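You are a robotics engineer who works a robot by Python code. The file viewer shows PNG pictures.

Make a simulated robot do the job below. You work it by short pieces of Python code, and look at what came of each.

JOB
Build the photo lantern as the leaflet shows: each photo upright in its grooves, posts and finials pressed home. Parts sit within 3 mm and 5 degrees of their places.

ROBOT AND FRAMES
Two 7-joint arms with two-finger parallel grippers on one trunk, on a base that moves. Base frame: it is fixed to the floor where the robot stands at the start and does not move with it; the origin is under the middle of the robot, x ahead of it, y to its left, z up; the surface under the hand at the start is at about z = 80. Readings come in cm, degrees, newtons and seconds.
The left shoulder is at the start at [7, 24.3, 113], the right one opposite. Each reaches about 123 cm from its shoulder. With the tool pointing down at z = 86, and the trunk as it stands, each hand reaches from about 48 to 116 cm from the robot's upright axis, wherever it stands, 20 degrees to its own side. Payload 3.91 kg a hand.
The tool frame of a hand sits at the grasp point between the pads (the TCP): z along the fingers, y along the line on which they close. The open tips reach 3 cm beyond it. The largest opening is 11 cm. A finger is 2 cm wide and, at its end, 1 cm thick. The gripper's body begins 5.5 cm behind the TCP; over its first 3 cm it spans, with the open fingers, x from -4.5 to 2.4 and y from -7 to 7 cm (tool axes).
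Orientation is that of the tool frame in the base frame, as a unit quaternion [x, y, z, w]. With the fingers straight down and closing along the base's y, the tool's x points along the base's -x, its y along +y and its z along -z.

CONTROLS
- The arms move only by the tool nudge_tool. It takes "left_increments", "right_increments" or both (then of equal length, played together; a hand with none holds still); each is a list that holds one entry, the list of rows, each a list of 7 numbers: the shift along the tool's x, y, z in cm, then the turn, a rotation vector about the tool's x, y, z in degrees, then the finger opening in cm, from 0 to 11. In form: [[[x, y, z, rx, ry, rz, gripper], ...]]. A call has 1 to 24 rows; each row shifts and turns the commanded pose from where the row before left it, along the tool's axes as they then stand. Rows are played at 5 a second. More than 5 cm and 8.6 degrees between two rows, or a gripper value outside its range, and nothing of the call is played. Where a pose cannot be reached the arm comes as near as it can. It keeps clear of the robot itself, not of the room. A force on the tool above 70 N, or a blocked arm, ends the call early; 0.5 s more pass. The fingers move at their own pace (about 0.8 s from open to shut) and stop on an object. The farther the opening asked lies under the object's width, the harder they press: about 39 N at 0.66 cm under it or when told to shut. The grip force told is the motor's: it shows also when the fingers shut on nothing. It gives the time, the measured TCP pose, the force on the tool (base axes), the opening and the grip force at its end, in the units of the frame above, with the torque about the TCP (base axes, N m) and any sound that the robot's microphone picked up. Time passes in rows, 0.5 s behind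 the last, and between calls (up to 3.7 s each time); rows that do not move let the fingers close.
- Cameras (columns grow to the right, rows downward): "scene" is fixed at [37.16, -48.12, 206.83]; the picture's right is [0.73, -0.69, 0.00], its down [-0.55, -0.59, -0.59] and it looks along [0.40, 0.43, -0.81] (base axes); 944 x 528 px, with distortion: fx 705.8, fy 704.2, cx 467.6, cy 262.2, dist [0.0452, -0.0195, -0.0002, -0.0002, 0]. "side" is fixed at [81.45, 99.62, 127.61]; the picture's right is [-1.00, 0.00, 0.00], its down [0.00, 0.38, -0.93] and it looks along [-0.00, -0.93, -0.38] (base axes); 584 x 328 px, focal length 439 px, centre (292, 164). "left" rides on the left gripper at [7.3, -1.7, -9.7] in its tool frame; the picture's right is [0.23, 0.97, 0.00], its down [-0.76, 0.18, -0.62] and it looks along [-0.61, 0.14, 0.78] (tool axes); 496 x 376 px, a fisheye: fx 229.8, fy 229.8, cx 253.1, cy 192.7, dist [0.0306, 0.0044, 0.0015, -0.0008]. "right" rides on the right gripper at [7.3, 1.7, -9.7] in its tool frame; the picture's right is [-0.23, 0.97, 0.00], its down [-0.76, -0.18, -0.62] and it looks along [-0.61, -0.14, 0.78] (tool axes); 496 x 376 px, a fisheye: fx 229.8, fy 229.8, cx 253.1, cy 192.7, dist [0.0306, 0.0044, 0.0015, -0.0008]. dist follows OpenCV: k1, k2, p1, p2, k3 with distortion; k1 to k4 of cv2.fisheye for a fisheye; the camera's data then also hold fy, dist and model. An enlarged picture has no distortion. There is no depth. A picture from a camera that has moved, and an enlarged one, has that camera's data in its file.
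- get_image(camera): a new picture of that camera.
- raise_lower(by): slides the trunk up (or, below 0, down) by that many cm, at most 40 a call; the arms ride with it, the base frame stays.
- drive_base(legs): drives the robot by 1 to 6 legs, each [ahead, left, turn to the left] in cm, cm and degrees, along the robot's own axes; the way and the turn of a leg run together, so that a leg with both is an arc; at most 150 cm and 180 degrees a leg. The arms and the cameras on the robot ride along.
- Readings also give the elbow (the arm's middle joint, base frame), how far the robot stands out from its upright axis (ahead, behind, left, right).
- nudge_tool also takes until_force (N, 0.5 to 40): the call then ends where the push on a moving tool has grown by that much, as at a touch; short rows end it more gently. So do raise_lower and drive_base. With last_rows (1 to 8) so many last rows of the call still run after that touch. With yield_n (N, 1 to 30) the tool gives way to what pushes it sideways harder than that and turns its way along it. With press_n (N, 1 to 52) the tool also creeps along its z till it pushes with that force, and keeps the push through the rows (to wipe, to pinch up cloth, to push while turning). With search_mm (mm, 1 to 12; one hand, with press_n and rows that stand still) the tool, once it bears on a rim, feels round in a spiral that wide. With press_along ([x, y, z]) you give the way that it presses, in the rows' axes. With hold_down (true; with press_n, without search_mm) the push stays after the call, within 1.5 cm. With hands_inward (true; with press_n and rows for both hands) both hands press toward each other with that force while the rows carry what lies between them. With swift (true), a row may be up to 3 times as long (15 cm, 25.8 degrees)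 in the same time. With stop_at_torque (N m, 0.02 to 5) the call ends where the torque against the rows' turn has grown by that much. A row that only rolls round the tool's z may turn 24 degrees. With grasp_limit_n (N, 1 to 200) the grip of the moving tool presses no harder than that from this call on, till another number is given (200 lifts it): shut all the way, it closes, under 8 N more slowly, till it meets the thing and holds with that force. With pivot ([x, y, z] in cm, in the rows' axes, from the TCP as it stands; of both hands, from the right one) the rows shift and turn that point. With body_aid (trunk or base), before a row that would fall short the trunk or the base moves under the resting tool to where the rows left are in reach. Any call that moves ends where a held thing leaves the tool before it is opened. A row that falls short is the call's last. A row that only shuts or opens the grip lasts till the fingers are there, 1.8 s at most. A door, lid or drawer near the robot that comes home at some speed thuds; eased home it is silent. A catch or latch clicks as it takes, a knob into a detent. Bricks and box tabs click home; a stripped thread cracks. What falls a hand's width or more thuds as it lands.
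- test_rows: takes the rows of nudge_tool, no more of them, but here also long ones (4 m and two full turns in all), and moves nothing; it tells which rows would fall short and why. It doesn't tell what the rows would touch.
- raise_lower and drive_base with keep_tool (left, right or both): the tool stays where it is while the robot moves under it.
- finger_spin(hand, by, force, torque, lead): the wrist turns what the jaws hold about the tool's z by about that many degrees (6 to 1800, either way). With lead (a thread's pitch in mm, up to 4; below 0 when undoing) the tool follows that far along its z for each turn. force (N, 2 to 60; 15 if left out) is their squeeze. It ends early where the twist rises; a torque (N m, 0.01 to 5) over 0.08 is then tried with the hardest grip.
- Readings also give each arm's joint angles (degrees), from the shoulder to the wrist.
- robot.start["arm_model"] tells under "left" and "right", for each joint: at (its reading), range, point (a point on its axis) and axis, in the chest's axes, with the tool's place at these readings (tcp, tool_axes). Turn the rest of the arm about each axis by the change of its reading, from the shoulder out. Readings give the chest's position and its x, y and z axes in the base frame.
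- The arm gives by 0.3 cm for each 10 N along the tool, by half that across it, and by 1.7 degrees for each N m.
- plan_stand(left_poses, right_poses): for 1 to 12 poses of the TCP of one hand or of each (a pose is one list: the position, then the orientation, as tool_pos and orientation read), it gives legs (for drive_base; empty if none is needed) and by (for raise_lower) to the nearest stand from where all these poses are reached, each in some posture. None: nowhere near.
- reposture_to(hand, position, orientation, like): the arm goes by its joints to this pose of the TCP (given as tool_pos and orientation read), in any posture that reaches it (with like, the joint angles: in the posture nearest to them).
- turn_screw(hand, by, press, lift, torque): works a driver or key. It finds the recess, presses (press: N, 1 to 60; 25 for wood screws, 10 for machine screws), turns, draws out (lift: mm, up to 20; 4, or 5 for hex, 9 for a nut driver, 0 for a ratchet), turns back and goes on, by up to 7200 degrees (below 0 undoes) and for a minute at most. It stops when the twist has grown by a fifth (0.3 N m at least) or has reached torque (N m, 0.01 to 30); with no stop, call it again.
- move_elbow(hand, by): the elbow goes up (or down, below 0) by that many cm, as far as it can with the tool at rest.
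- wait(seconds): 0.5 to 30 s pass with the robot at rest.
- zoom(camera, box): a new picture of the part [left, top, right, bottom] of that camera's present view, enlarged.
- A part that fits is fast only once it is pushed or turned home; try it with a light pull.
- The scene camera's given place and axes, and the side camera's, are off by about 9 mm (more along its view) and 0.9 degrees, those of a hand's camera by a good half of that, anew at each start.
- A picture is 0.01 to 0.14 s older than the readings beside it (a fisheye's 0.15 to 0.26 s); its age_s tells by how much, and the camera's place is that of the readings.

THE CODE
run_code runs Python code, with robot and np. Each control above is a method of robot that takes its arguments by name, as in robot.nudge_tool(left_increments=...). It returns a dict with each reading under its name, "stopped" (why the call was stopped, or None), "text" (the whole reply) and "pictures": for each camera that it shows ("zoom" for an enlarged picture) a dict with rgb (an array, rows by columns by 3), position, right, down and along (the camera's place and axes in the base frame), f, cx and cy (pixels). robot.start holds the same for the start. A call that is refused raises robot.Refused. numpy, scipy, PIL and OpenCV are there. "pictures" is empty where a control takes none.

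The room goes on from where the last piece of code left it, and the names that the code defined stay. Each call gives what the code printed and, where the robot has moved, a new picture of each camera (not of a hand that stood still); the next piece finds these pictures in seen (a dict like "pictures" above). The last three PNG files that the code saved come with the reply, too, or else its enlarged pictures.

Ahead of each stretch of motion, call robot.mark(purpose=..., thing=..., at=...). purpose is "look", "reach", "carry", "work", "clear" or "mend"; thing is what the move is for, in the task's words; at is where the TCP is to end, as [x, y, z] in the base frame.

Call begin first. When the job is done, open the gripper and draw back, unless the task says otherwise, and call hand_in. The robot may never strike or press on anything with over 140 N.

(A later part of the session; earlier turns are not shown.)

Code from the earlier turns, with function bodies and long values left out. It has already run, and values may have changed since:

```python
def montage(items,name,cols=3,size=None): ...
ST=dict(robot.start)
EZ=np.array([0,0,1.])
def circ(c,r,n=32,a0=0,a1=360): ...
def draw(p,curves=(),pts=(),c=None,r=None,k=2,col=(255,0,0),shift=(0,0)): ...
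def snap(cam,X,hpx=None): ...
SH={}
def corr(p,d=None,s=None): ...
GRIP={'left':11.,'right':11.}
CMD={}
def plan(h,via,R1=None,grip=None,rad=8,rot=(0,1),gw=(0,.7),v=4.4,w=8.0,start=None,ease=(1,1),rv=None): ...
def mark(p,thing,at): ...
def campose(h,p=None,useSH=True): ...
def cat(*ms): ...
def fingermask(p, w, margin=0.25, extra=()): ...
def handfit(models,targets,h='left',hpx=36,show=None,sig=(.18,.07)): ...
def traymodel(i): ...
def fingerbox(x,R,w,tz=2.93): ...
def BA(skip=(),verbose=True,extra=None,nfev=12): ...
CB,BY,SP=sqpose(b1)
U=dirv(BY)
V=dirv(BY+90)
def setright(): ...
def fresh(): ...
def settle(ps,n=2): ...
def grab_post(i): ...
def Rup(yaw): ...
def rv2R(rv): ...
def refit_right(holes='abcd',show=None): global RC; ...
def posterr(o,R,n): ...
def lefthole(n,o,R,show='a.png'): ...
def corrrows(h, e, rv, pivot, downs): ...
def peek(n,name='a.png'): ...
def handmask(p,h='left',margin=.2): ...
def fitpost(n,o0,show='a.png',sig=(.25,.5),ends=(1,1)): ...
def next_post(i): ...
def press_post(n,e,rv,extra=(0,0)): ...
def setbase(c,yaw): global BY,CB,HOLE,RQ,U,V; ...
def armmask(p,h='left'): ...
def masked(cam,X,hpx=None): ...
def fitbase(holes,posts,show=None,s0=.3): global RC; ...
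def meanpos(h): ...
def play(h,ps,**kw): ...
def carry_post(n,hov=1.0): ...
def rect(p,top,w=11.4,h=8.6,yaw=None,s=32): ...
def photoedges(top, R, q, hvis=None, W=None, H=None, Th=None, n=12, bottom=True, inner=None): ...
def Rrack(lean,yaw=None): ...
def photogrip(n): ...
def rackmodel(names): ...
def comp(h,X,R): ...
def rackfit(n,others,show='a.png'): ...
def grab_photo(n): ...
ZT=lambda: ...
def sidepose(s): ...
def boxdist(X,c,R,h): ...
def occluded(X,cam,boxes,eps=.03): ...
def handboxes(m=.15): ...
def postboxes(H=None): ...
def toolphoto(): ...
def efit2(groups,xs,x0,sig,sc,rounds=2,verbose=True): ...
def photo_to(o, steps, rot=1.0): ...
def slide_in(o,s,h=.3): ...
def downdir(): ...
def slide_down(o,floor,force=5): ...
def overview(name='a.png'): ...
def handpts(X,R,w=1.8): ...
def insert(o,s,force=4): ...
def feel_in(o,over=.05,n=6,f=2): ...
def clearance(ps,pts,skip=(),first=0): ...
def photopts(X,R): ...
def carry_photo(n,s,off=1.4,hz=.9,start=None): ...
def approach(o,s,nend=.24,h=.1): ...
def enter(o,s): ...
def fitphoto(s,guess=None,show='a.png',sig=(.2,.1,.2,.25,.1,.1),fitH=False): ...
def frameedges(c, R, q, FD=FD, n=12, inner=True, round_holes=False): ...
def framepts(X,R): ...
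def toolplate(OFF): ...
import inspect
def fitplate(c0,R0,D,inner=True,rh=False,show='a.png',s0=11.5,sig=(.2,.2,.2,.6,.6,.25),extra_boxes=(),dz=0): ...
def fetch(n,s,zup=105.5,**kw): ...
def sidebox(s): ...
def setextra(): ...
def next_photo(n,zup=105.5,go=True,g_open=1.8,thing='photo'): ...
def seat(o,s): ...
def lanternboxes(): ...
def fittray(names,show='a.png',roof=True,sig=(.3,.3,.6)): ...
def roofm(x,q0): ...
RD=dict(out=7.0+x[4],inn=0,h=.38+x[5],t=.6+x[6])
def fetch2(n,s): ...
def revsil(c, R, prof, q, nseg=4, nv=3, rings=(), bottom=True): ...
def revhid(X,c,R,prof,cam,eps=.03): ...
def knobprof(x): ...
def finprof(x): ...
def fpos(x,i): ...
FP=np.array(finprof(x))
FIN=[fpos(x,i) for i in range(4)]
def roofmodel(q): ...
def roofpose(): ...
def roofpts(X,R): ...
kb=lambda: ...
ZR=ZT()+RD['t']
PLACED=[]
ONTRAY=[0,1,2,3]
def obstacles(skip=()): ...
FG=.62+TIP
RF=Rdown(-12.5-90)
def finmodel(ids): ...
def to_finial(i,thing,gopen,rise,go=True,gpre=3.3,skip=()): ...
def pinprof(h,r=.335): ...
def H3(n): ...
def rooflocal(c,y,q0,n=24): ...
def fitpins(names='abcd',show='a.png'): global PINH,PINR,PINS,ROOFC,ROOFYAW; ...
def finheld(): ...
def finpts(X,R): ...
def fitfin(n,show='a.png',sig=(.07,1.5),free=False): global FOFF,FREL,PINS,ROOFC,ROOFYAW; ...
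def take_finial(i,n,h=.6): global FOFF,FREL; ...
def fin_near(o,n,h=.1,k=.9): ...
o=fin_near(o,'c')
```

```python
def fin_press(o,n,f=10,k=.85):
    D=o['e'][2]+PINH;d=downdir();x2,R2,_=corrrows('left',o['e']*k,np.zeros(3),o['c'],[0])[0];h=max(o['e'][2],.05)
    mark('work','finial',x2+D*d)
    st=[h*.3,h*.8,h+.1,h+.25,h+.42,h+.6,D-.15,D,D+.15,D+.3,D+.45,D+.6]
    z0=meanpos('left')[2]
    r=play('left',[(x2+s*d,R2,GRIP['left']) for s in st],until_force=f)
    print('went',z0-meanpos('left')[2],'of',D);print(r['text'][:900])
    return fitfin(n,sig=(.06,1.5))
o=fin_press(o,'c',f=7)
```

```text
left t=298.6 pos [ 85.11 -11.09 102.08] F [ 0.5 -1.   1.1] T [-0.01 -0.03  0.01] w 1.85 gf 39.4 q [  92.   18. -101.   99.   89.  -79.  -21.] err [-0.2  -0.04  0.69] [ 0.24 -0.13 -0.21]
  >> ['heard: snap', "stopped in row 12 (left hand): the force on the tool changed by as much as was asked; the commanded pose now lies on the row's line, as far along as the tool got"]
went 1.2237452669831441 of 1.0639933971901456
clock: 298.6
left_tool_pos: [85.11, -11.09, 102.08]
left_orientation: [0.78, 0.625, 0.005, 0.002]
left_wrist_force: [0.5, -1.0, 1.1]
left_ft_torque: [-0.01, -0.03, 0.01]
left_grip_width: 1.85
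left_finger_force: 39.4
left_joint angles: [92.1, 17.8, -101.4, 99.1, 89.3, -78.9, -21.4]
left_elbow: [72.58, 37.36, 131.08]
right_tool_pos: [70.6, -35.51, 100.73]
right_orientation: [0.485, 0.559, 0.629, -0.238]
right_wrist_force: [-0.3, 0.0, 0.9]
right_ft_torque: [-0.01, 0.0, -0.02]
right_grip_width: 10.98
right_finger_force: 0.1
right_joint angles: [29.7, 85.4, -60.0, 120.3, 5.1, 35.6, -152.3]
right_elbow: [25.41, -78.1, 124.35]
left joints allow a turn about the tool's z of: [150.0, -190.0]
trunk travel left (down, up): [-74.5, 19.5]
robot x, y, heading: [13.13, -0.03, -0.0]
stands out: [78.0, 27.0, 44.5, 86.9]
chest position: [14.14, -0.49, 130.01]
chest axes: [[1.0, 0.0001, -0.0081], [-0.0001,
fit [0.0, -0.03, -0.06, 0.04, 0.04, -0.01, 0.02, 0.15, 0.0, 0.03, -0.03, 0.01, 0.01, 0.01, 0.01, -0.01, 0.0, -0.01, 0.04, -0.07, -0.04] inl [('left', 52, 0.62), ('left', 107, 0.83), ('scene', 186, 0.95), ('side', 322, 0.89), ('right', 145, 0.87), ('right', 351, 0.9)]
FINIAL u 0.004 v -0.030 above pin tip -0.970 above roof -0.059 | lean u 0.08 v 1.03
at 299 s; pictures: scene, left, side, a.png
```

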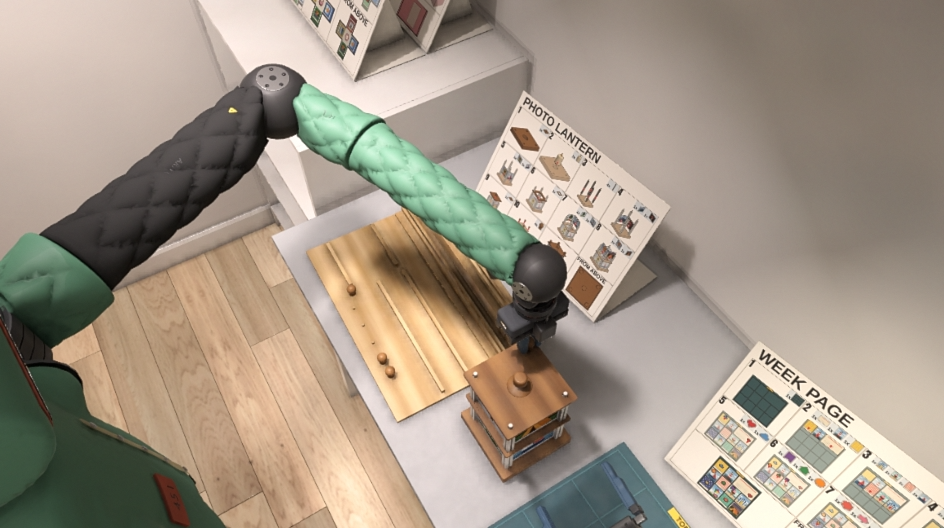

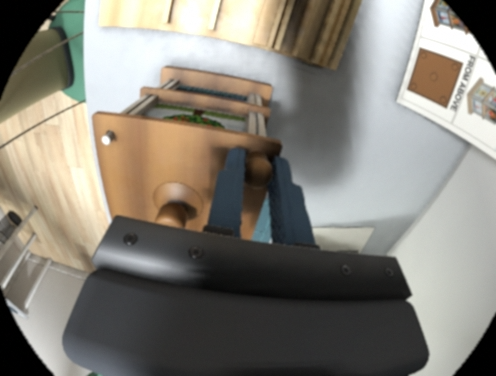

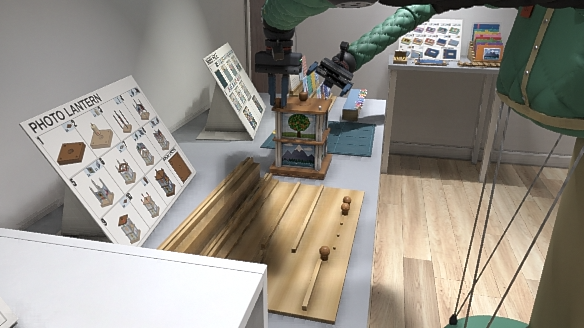

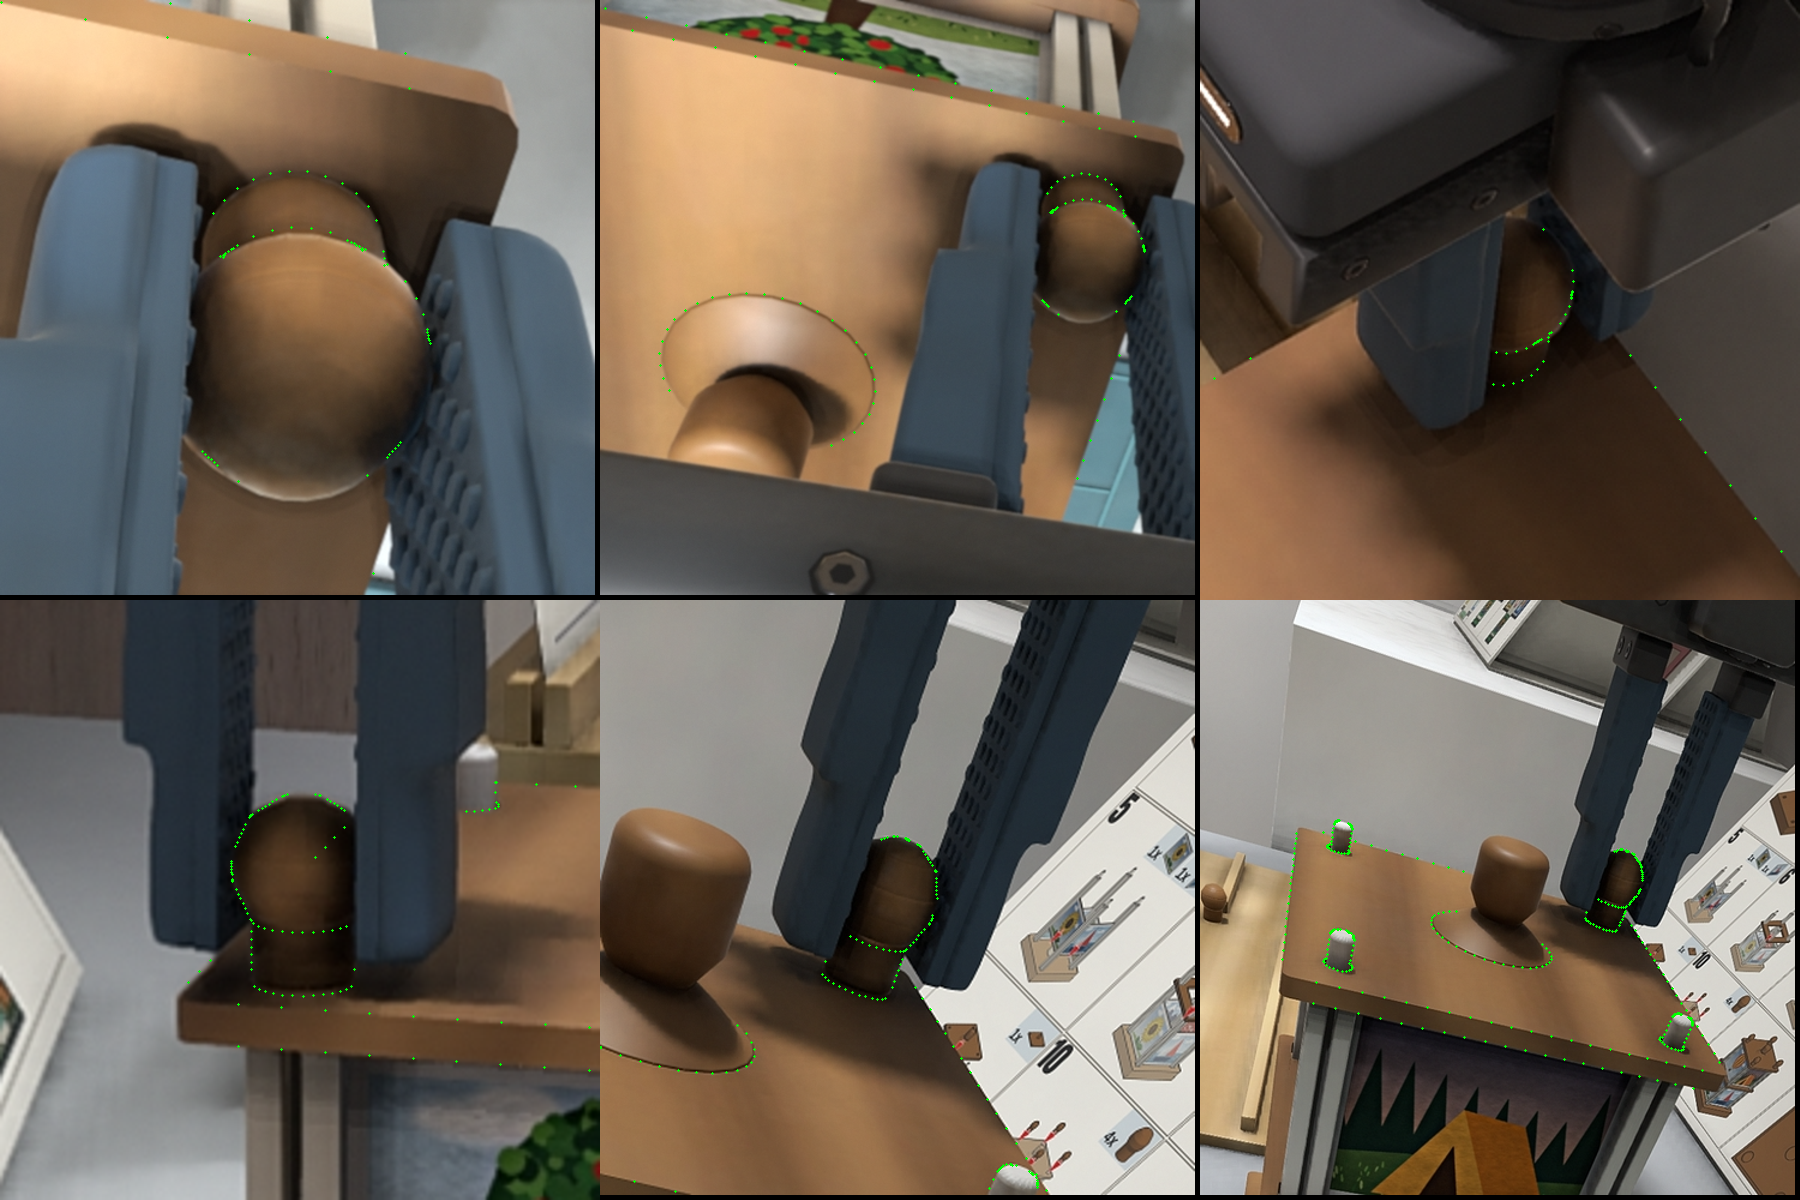

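```python
PLACED.append('c')
to_finial(2,'finial',3.3,5.0)
s=SH[('left',ST['clock'])];assert abs(s[:3]).max()<.35
fitpins('abd',show=None)
o=take_finial(2,'d')
```

```text
finc 1.3 finc 2.6 finc 4.1 roof 7.0 roof 9.0 roof 11.2 roof 13.3 t2 9.8 t2 5.5 t2 2.7 t2 1.9
left t=299.3 pos [ 85.26 -10.88 102.14] F [ 0.1 -0.4 -0.2] T [0.04 0.01 0.01] w 3.34 gf 0.0 q [  92.   18. -101.   99.   89.  -79.  -21.] err [0.09 0.13 0.01] [ 0.3  -0.05 -0.28]
left t=302.8 pos [69.01  9.72 87.05] F [-0.7  0.5 -0.6] T [-0.01  0.02 -0.01] w 3.34 gf 0.1 q [  83.   40. -112.  124.   69.  -72.  -15.] err [ 0.14  0.02 -0.25] [-0.03 -0.2  -0.33]
fit [-0.06, 0.102, 0.066, -0.001, 0.001, 0.009] sd [0.015, 0.016, 0.026, 0.049, 0.049, 0.045] inl [('left', 42, 0.6), ('left', 79, 0.72)]
vis err [ 0.21  0.03 -0.15] [-0.03 -0.2  -0.32]
fit [-0.02, 0.06, 0.01, 0.33, 0.01, 0.03, 0.01, 0.04, 0.0, 0.0, 0.0, 0.02, 0.05, 0.01, 0.0, -0.07, -0.0] inl [('scene', 265, 0.98), ('side', 315, 0.94), ('right', 176, 0.97), ('right', 101, 0.92)]
[ 78.79 -15.1   98.64] -12.11072945654436 {'a': array([ 72.35, -19.27,  98.64]), 'b': array([ 82.94, -21.59,  98.64]), 'c': array([ 85.28, -11.04,  98.64]), 'd': array([74.68, -8.68, 98.64])} 0.9121518703922149 0.34104454232374887
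left t=305.2 pos [68.84  9.5  84.28] F [-0.9 -0.7 -0.6] T [ 0.01  0.01 -0.01] w 1.84 gf 38.8 q [  81.   40. -113.  123.   67.  -70.  -14.] err [ 0.08 -0.13 -0.18] [ 0.05 -0.07 -0.07]
fit [0.085, 0.108, 0.015, 0.005, -0.004, 0.002] sd [0.016, 0.035, 0.057, 0.05, 0.05, 0.05] inl [('left', 37, 0.62)]
in hand [0.08 0.01 3.57]
t1 2.7 t1 6.6 t1 10.8 roof 11.9 roof 8.4 roof 5.2 roof 3.4 roof 2.6 roof 1.7
left t=308.3 pos [ 74.48  -8.7  103.7 ] F [ 0.7 -0.6 -0.2] T [0.02 0.01 0.01] w 1.84 gf 38.3 q [  93.   22. -101.  114.   88.  -80.  -10.] err [ 0.04  0.02 -0.19] [ 0.16 -0.11 -0.17]
fit [-0.0, 0.03, 0.0, -0.94, -0.01, 0.0, 0.02, 0.01, -0.0, 0.09, 0.01, 0.13, 0.01, 0.01, 0.02, -0.01, 0.01, -0.01, 0.0, -0.12, 0.0] inl [('left', 67, 0.75), ('left', 104, 0.76), ('scene', 177, 0.92), ('side', 341, 0.88), ('right', 252, 0.88), ('right', 413, 0.94)]
FINIAL u -0.066 v 0.084 above pin tip 0.686 above roof 1.598 | lean u -0.22 v 0.81
at 308 s; pictures: scene, left, side, b.png, a.png
```

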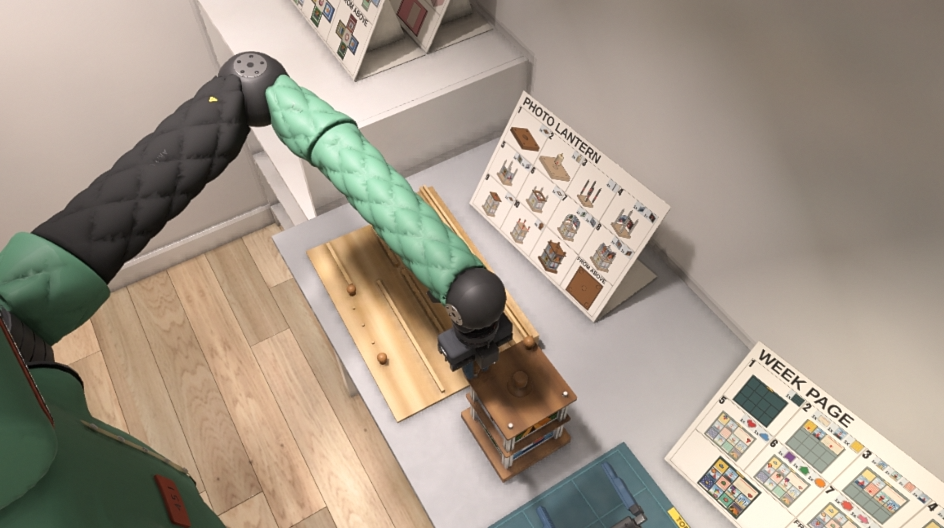

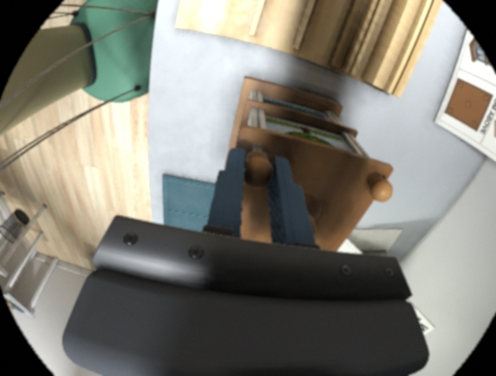

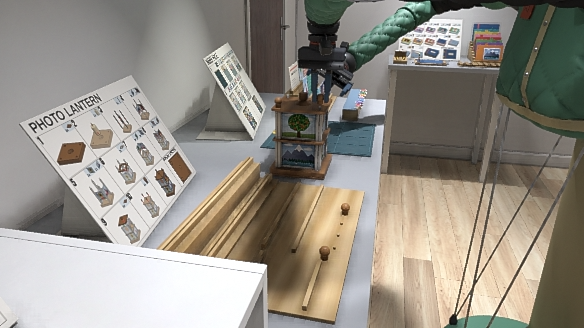

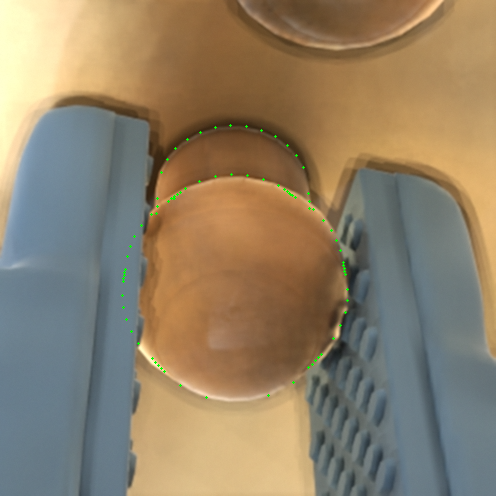

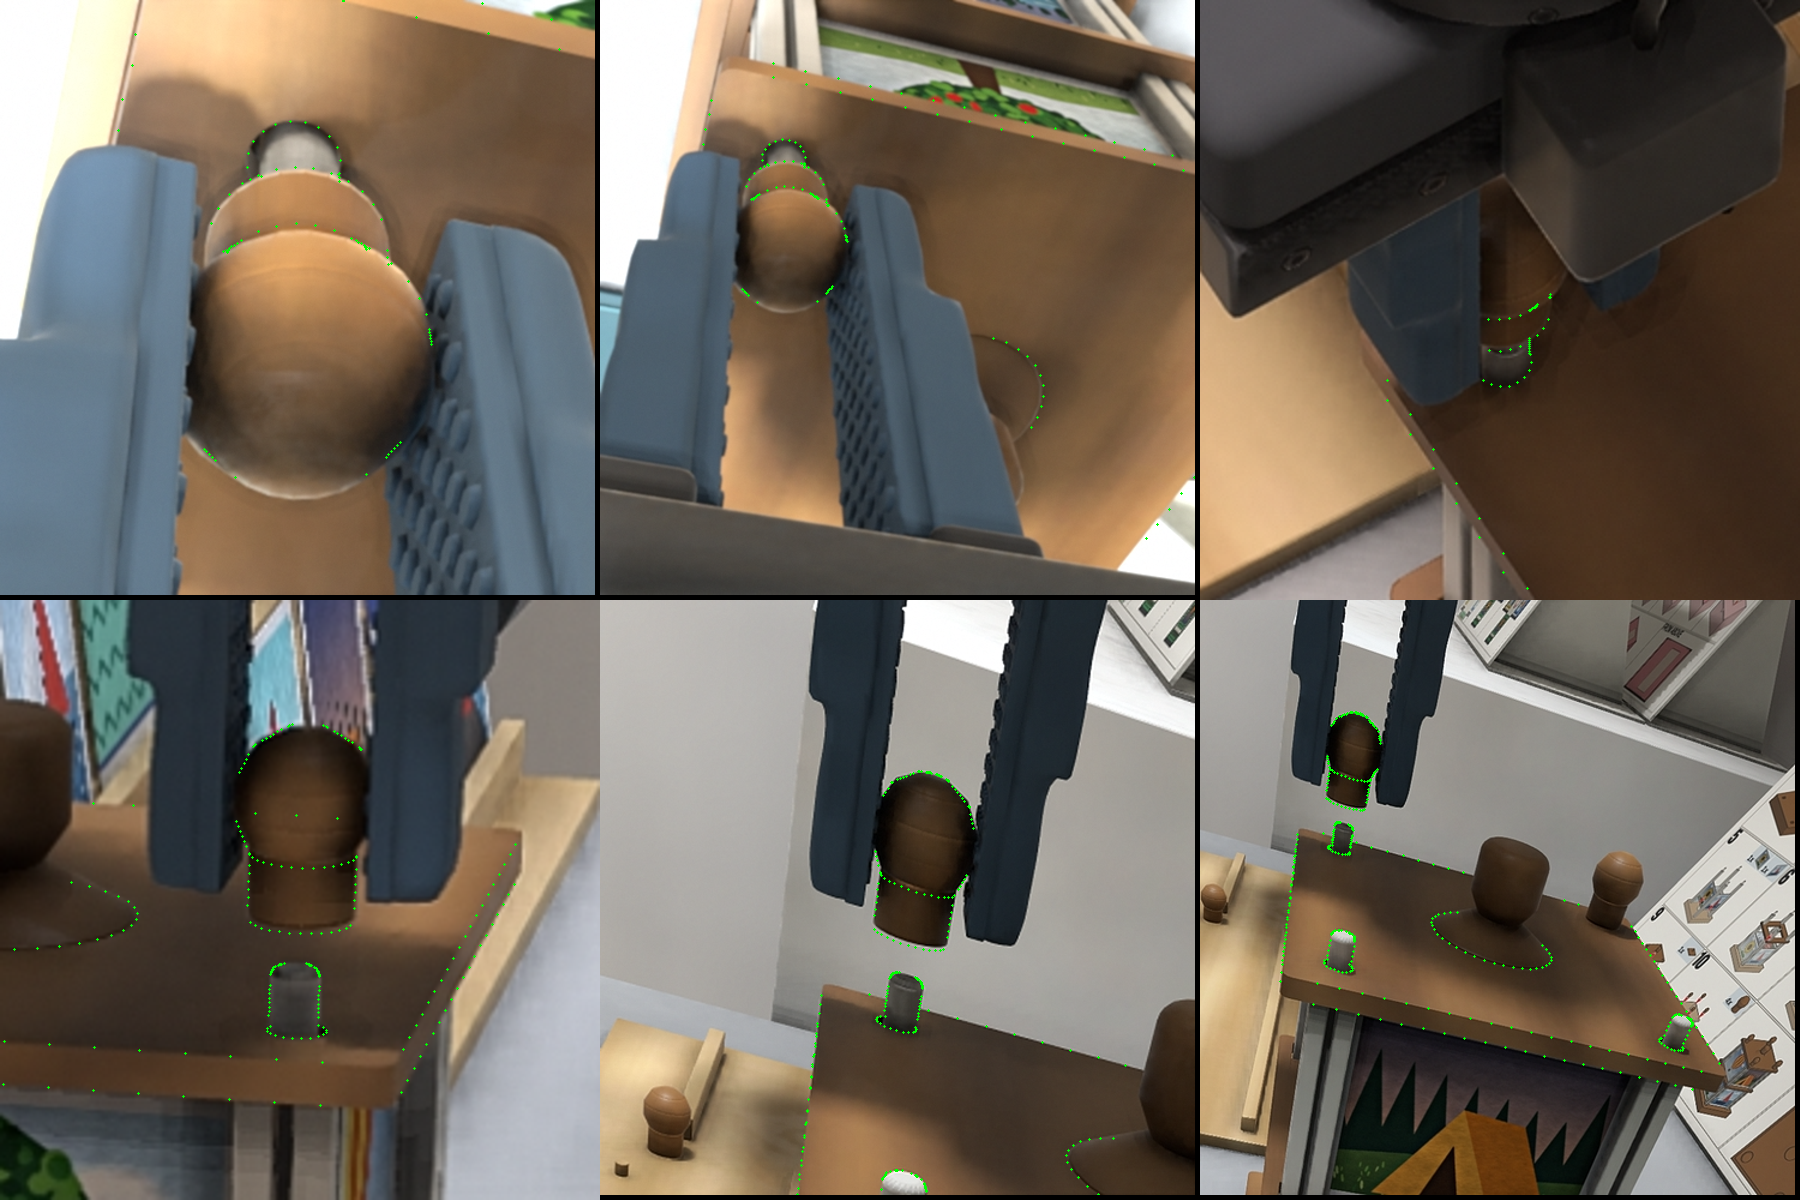

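```python
def fin_seat(o,n):
    o=fin_near(o,n,h=.12,k=.7)
    if np.hypot(*o['e'][:2])<.16: o=fin_press(o,n,f=8)
    return o
o=fin_seat(o,'d')
```

```text
left t=309.5 pos [ 74.55  -8.69 103.29] F [ 0.2 -0.3  0.2] T [ 0.   -0.01  0.03] w 1.84 gf 39.6 q [  93.   22. -101.  114.   88.  -80.  -10.] err [0.1  0.04 0.03] [ 0.05 -0.07 -0.13]
fit [-0.0, -0.01, -0.01, -0.0, 0.02, -0.0, 0.02, 0.0, -0.0, 0.1, -0.03, -0.11, 0.0, 0.01, 0.01, -0.01, 0.0, -0.01, 0.0, -0.07, 0.01] inl [('left', 64, 0.73), ('left', 96, 0.85), ('scene', 165, 0.92), ('side', 318, 0.86), ('right', 235, 0.87), ('right', 392, 0.94)]
FINIAL u 0.100 v -0.028 above pin tip 0.129 above roof 1.041 | lean u -0.19 v 0.92
left t=311.9 pos [ 74.55  -8.74 102.17] F [ 0.8 -1.6  2.6] T [-0.04 -0.06 -0.01] w 1.84 gf 39.2 q [  93.   22. -102.  114.   88.  -79.  -10.] err [ 0.16 -0.04  0.43] [ 0.09 -0.23 -0.18]
  >> ['heard: snap', "stopped in row 10 (left hand): the force on the tool changed by as much as was asked; the commanded pose now lies on the row's line, as far along as the tool got"]
went 1.23694841864166 of 1.041377583024655
clock: 311.9
left_tool_pos: [74.55, -8.74, 102.17]
left_orientation: [0.778, 0.628, 0.001, 0.002]
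left_wrist_force: [0.8, -1.6, 2.6]
left_ft_torque: [-0.04, -0.06, -0.01]
left_grip_width: 1.84
left_finger_force: 39.2
left_joint angles: [93.2, 21.6, -101.6, 114.0, 87.8, -79.1, -9.8]
left_elbow: [71.53, 40.89, 131.02]
right_tool_pos: [70.53, -35.57, 100.57]
right_orientation: [0.486, 0.559, 0.629, -0.237]
right_wrist_force: [-0.2, 0.0, 1.0]
right_ft_torque: [0.01, -0.02, 0.02]
right_grip_width: 10.98
right_finger_force: 0.0
right_joint angles: [31.6, 86.0, -61.1, 120.8, 5.3, 35.5, -151.5]
right_elbow: [25.38, -77.68, 123.89]
left joints allow a turn about the tool's z of: [160.0, -180.0]
trunk travel left (down, up): [-73.5, 20.5]
robot x, y, heading: [13.13, -0.03, -0.0]
stands out: [68.6, 27.0, 48.1, 86.9]
chest position: [14.12, -0.55, 128.69]
chest axes: [[1.0, 0.0, -0.0078], [0.0, 1.0
fit [0.01, 0.0, 0.02, 0.03, 0.12, -0.01, -0.03, 0.22, 0.01, -0.0, 0.0, 0.14, 0.01, 0.03, 0.02, -0.01, 0.0, 0.0, 0.03, -0.09, -0.22] inl [('left', 54, 0.65), ('left', 79, 0.85), ('scene', 151, 0.85), ('side', 262, 0.85), ('right', 192, 0.85), ('right', 324, 0.94)]
FINIAL u -0.002 v 0.003 above pin tip -0.961 above roof -0.049 | lean u -0.21 v 0.85
at 312 s; pictures: scene, left, side, a.png
```

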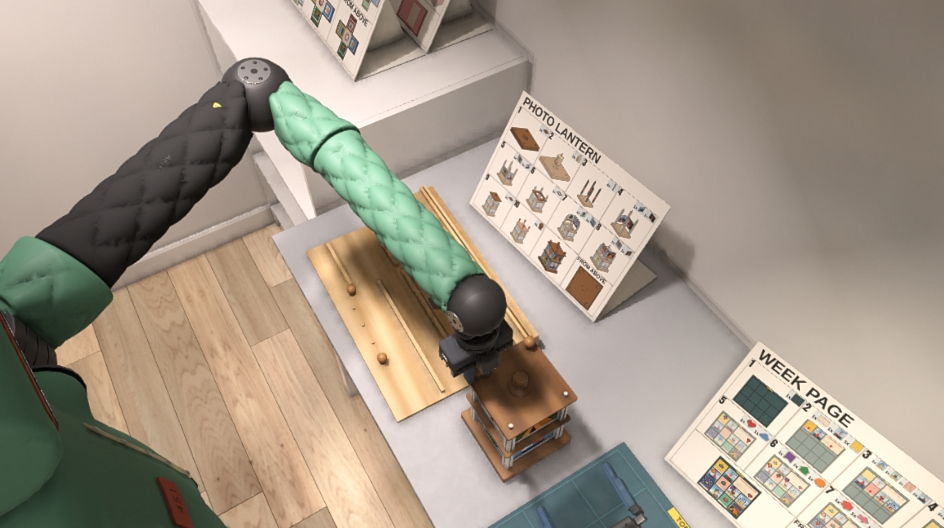

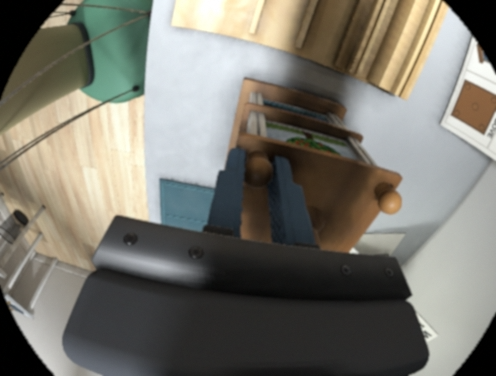

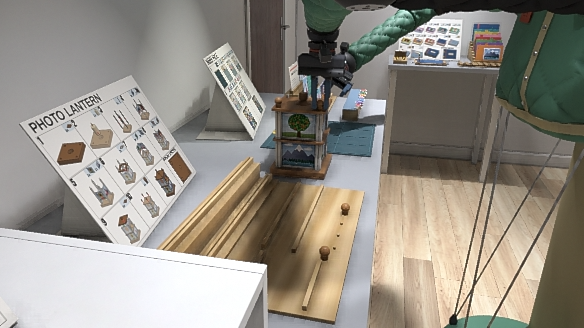

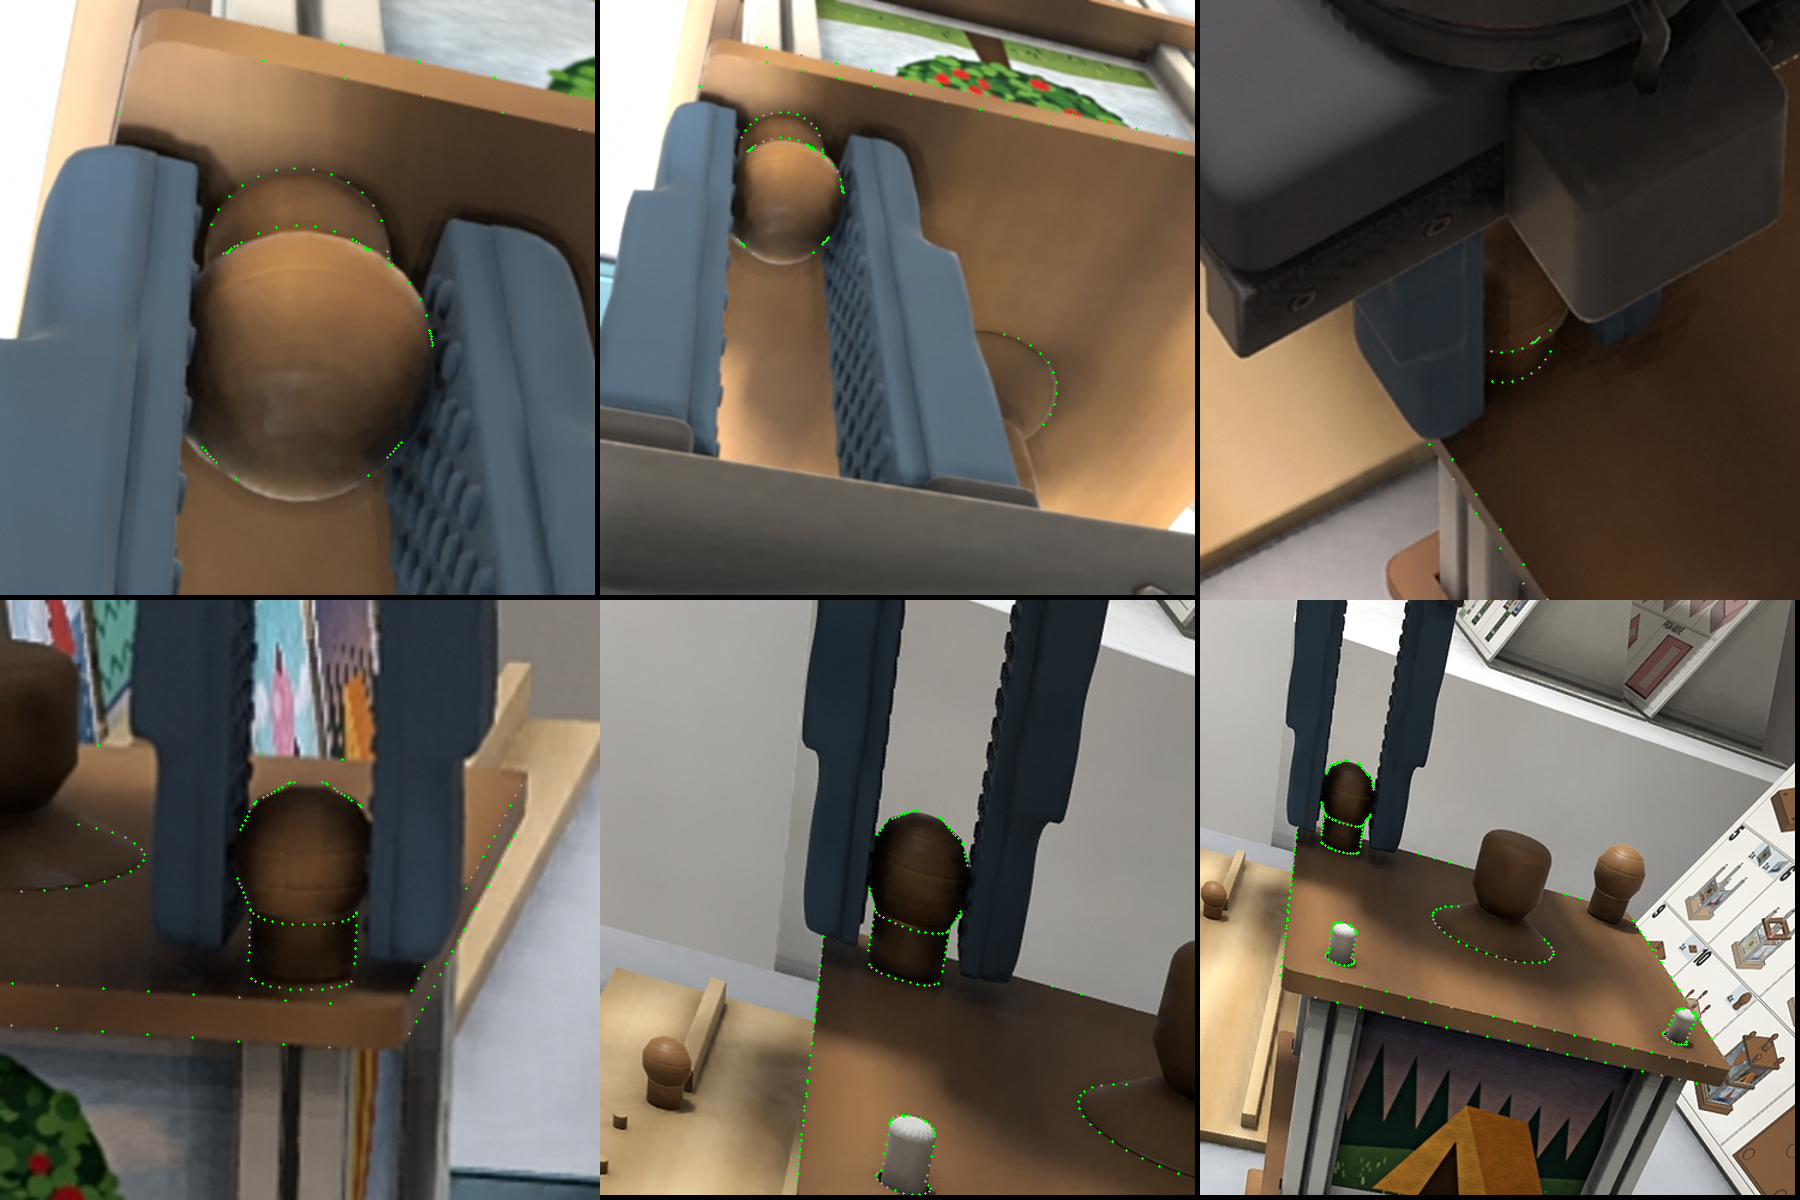

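```python
PLACED.append('d')
src=inspect.getsource(fitpins).replace("[.05,.02]+[.04]*3","[.02,.01]+[.15]*3").replace("global ROOFC,","global RC,ROOFC,").replace("(.86+x[12],.335+x[13])","(.91+x[12],.34+x[13])").replace("PINH=.86+x[12];PINR=.335+x[13]","PINH=.91+x[12];PINR=.34+x[13]")
src+="\n    SH[pics[-1]['shot']]=s0+np.r_[x[14:17],0,0,0];q=corr(pics[-1]);RC=(q['position'].copy(),np.array([q['right'],q['down'],q['along']]).T)\n"
exec(src)
exec(inspect.getsource(fitfin).replace("[.06]*3]","[.12]*3]"))
to_finial(1,'finial',3.3,5.0)
s=SH[('left',ST['clock'])];assert abs(s[:3]).max()<.35
fitpins('ab',show=None)
o=take_finial(1,'b')
```

```text
find 1.5 find 2.7 find 4.4 find 7.7 find 11.4 roof 14.7 t1 13.0 t1 9.0 t1 5.2 t1 2.6 t1 1.9
left t=312.5 pos [ 74.47  -8.72 102.03] F [-0.2 -0.3  0.5] T [-0.01  0.   -0.02] w 3.25 gf 0.1 q [  93.   22. -102.  114.   88.  -79.  -10.] err [-0.11  0.   -0.1 ] [ 0.05 -0.19 -0.15]
left t=315.5 pos [69.77 13.16 87.07] F [ 0.3 -0.2  0. ] T [-0.01  0.01 -0.01] w 3.25 gf 0.1 q [  84.   44. -112.  125.   70.  -71.  -18.] err [ 0.08  0.1  -0.27] [-0.13 -0.04 -0.17]
fit [0.014, -0.097, 0.06, -0.003, -0.001, 0.0] sd [0.015, 0.024, 0.037, 0.049, 0.05, 0.05] inl [('left', 76, 0.63)]
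vis err [ 0.15 -0.04 -0.21] [-0.13 -0.04 -0.17]
fit [-0.03, -0.0, 0.01, 0.61, 0.01, -0.06, 0.02, -0.0, 0.0, 0.0, 0.0, 0.0, 0.0, 0.0, 0.01, -0.08, -0.11] inl [('scene', 221, 0.99), ('side', 244, 0.93), ('right', 119, 0.98), ('right', 101, 0.9)]
[ 78.77 -15.17  98.64] -11.834221196649693 {'a': array([ 72.35, -19.36,  98.64]), 'b': array([ 82.96, -21.64,  98.64]), 'c': array([ 85.28, -11.04,  98.64]), 'd': array([74.68, -8.7 , 98.64])} 0.9119756664139105 0.342487060759853
left t=317.7 pos [69.45 12.98 84.43] F [ 0.  -0.1  0.5] T [-0.01  0.03 -0.02] w 1.83 gf 38.5 q [  82.   44. -113.  123.   68.  -70.  -18.] err [ 0.03 -0.03 -0.05] [ 0.04  0.22 -0.12]
fit [-0.059, -0.026, 0.036, -0.0, 0.002, -0.002] sd [0.015, 0.033, 0.052, 0.05, 0.05, 0.05] inl [('left', 37, 0.62)]
in hand [-0.04  0.03  3.84]
roof 15.3 roof 15.4 roof 16.3 roof 16.5 roof 13.5 find 9.8 find 6.4 find 3.0 find 1.5 knob 1.4 knob 0.9 knob 1.1 roof 2.4 roof 1.4
left t=322.2 pos [ 82.69 -21.58 104.04] F [0.4 0.2 0.3] T [-0.02  0.    0.02] w 1.83 gf 38.8 q [ 92.   8. -99.  93.  91. -81. -17.] err [-0.07 -0.01  0.08] [ 0.05  0.19 -0.11]
fit [-0.01, 0.06, 0.04, -0.98, -0.31, 0.0, 0.0, 0.02, -0.0, 0.13, -0.03, 0.05, 0.0, -0.01, 0.0, -0.01, 0.01, 0.0, 0.02, 0.03, -0.04] inl [('left', 71, 0.7), ('left', 108, 0.86), ('scene', 175, 0.96), ('side', 337, 0.89), ('right', 181, 0.8), ('right', 334, 0.91)]
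FINIAL u -0.051 v -0.037 above pin tip 0.685 above roof 1.596 | lean u -0.54 v 0.87
at 322 s; pictures: scene, left, side, b.png, a.png
```

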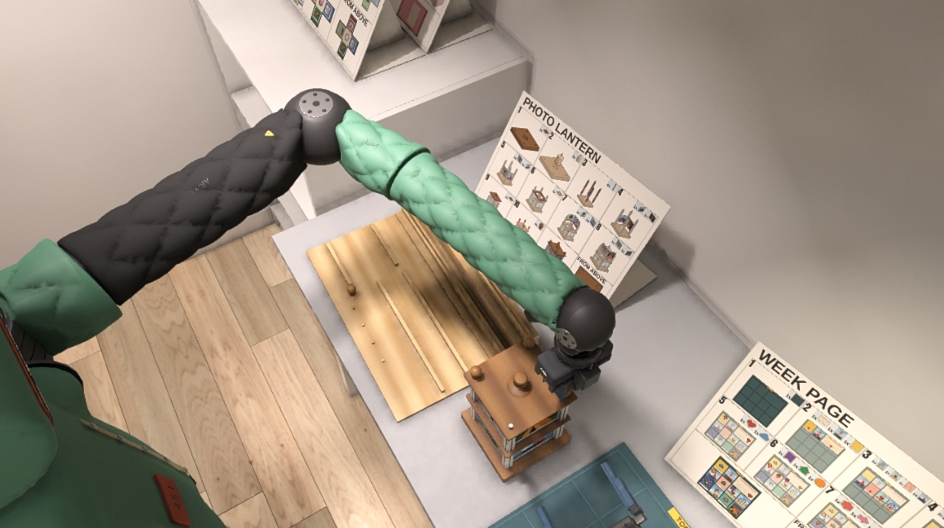

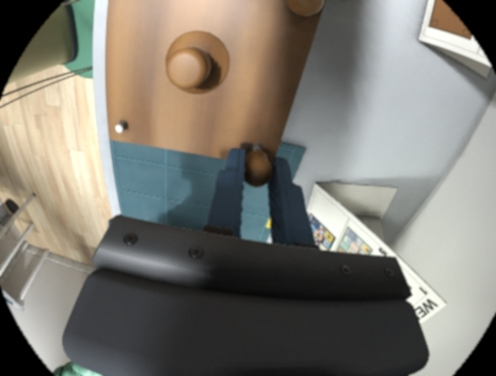

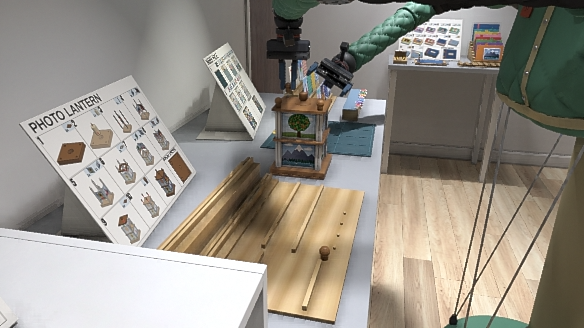

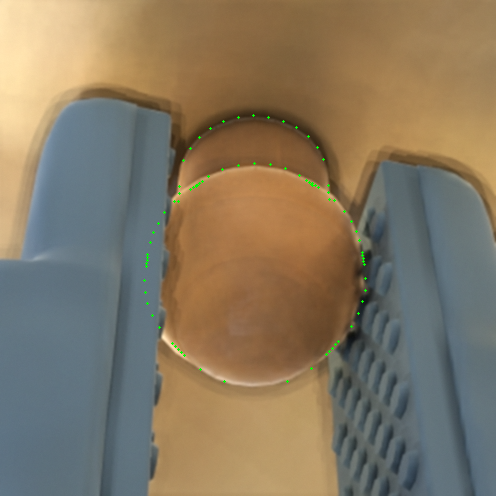

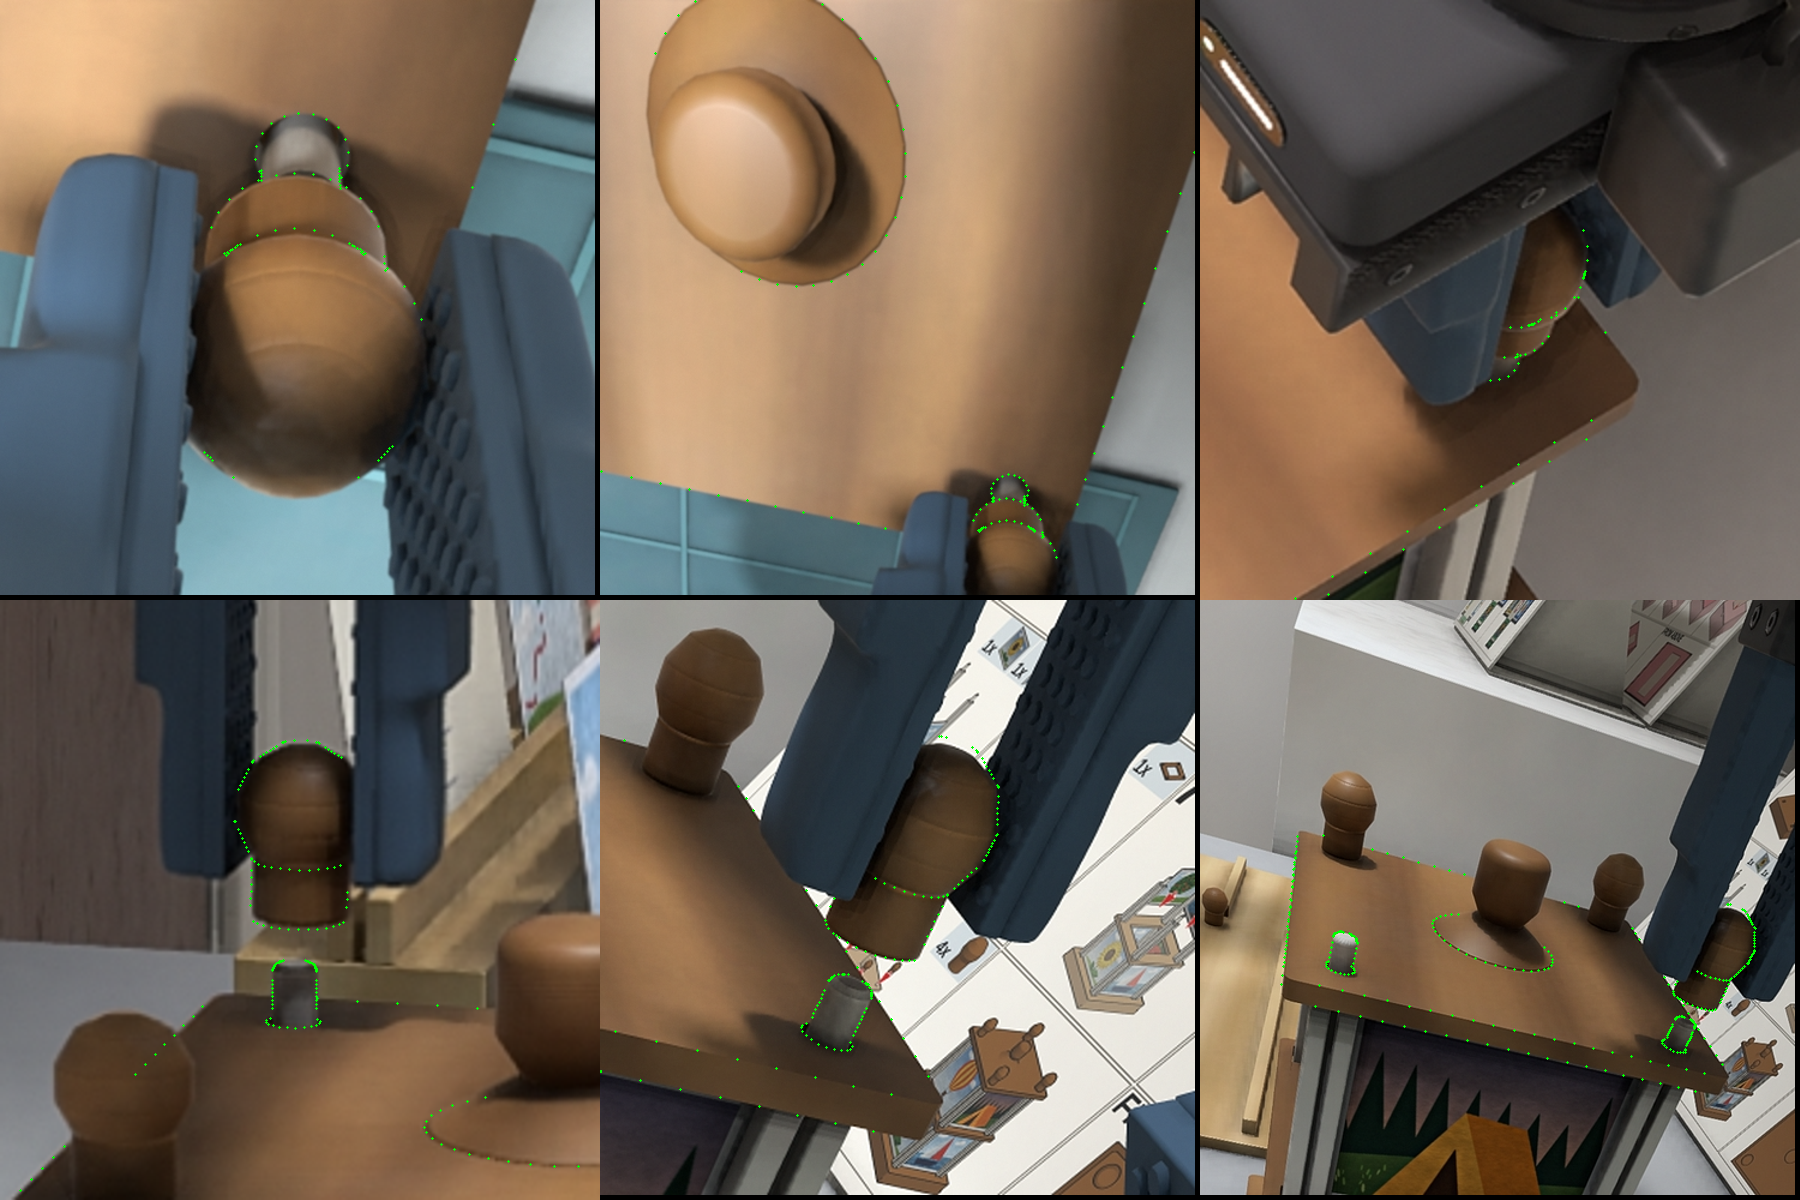

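```python
o=fin_seat(o,'b')
```

```text
left t=323.2 pos [ 82.69 -21.54 103.42] F [ 0.3 -0.3 -0.3] T [-0.01  0.   -0.05] w 1.83 gf 38.7 q [ 92.   8. -99.  94.  91. -81. -17.] err [-0.11  0.04  0.08] [ 0.05  0.2  -0.01]
fit [-0.0, 0.01, 0.01, -0.15, -0.02, 0.01, 0.0, 0.01, -0.0, 0.1, 0.02, -0.01, 0.0, -0.0, 0.0, -0.01, 0.0, 0.0, 0.02, 0.01, -0.03] inl [('left', 54, 0.7), ('left', 90, 0.86), ('scene', 171, 0.95), ('side', 311, 0.9), ('right', 149, 0.73), ('right', 301, 0.89)]
FINIAL u -0.108 v 0.104 above pin tip 0.117 above roof 1.029 | lean u -0.58 v 1.02
left t=326.1 pos [ 82.81 -21.49 102.4 ] F [ 1.9 -1.   4.2] T [-0.04  0.03 -0.01] w 1.83 gf 39.4 q [  91.    8. -100.   93.   90.  -80.  -17.] err [-0.12  0.13  0.7 ] [-0.    0.24 -0.01]
  >> ['heard: snap', "stopped in row 12 (left hand): the force on the tool changed by as much as was asked; the commanded pose now lies on the row's line, as far along as the tool got"]
went 1.0067571410757665 of 1.0286998548061632
clock: 326.1
left_tool_pos: [82.81, -21.49, 102.4]
left_orientation: [0.778, 0.628, 0.0, -0.002]
left_wrist_force: [1.9, -1.0, 4.2]
left_ft_torque: [-0.04, 0.03, -0.01]
left_grip_width: 1.83
left_finger_force: 39.4
left_joint angles: [91.0, 7.6, -100.1, 93.1, 90.1, -79.8, -16.8]
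left_elbow: [74.22, 27.54, 130.66]
right_tool_pos: [70.69, -35.44, 100.77]
right_orientation: [0.485, 0.56, 0.628, -0.239]
right_wrist_force: [0.7, -0.9, 0.0]
right_ft_torque: [-0.02, -0.01, 0.0]
right_grip_width: 10.98
right_finger_force: 0.0
right_joint angles: [28.9, 85.0, -59.5, 120.1, 4.9, 35.5, -152.5]
right_elbow: [25.54, -78.04, 124.27]
left joints allow a turn about the tool's z of: [150.0, -190.0]
trunk travel left (down, up): [-74.9, 19.1]
robot x, y, heading: [13.13, -0.03, -0.0]
stands out: [75.7, 27.0, 34.4, 87.0]
chest position: [14.21, -0.62, 130.34]
chest axes: [[1.0, 0.0001, -0.0082], [-0.0001, 
fit [0.0, 0.0, 0.02, -0.14, -0.03, -0.01, 0.04, 0.03, 0.0, 0.17, 0.02, -0.09, 0.0, -0.02, 0.0, -0.01, 0.0, 0.0, 0.03, -0.04, -0.04] inl [('left', 46, 0.74), ('left', 72, 0.89), ('scene', 167, 0.97), ('side', 263, 0.96), ('right', 102, 0.76), ('right', 253, 0.94)]
FINIAL u 0.014 v -0.021 above pin tip -0.938 above roof -0.026 | lean u -0.61 v 1.21
at 326 s; pictures: scene, left, side, a.png
```

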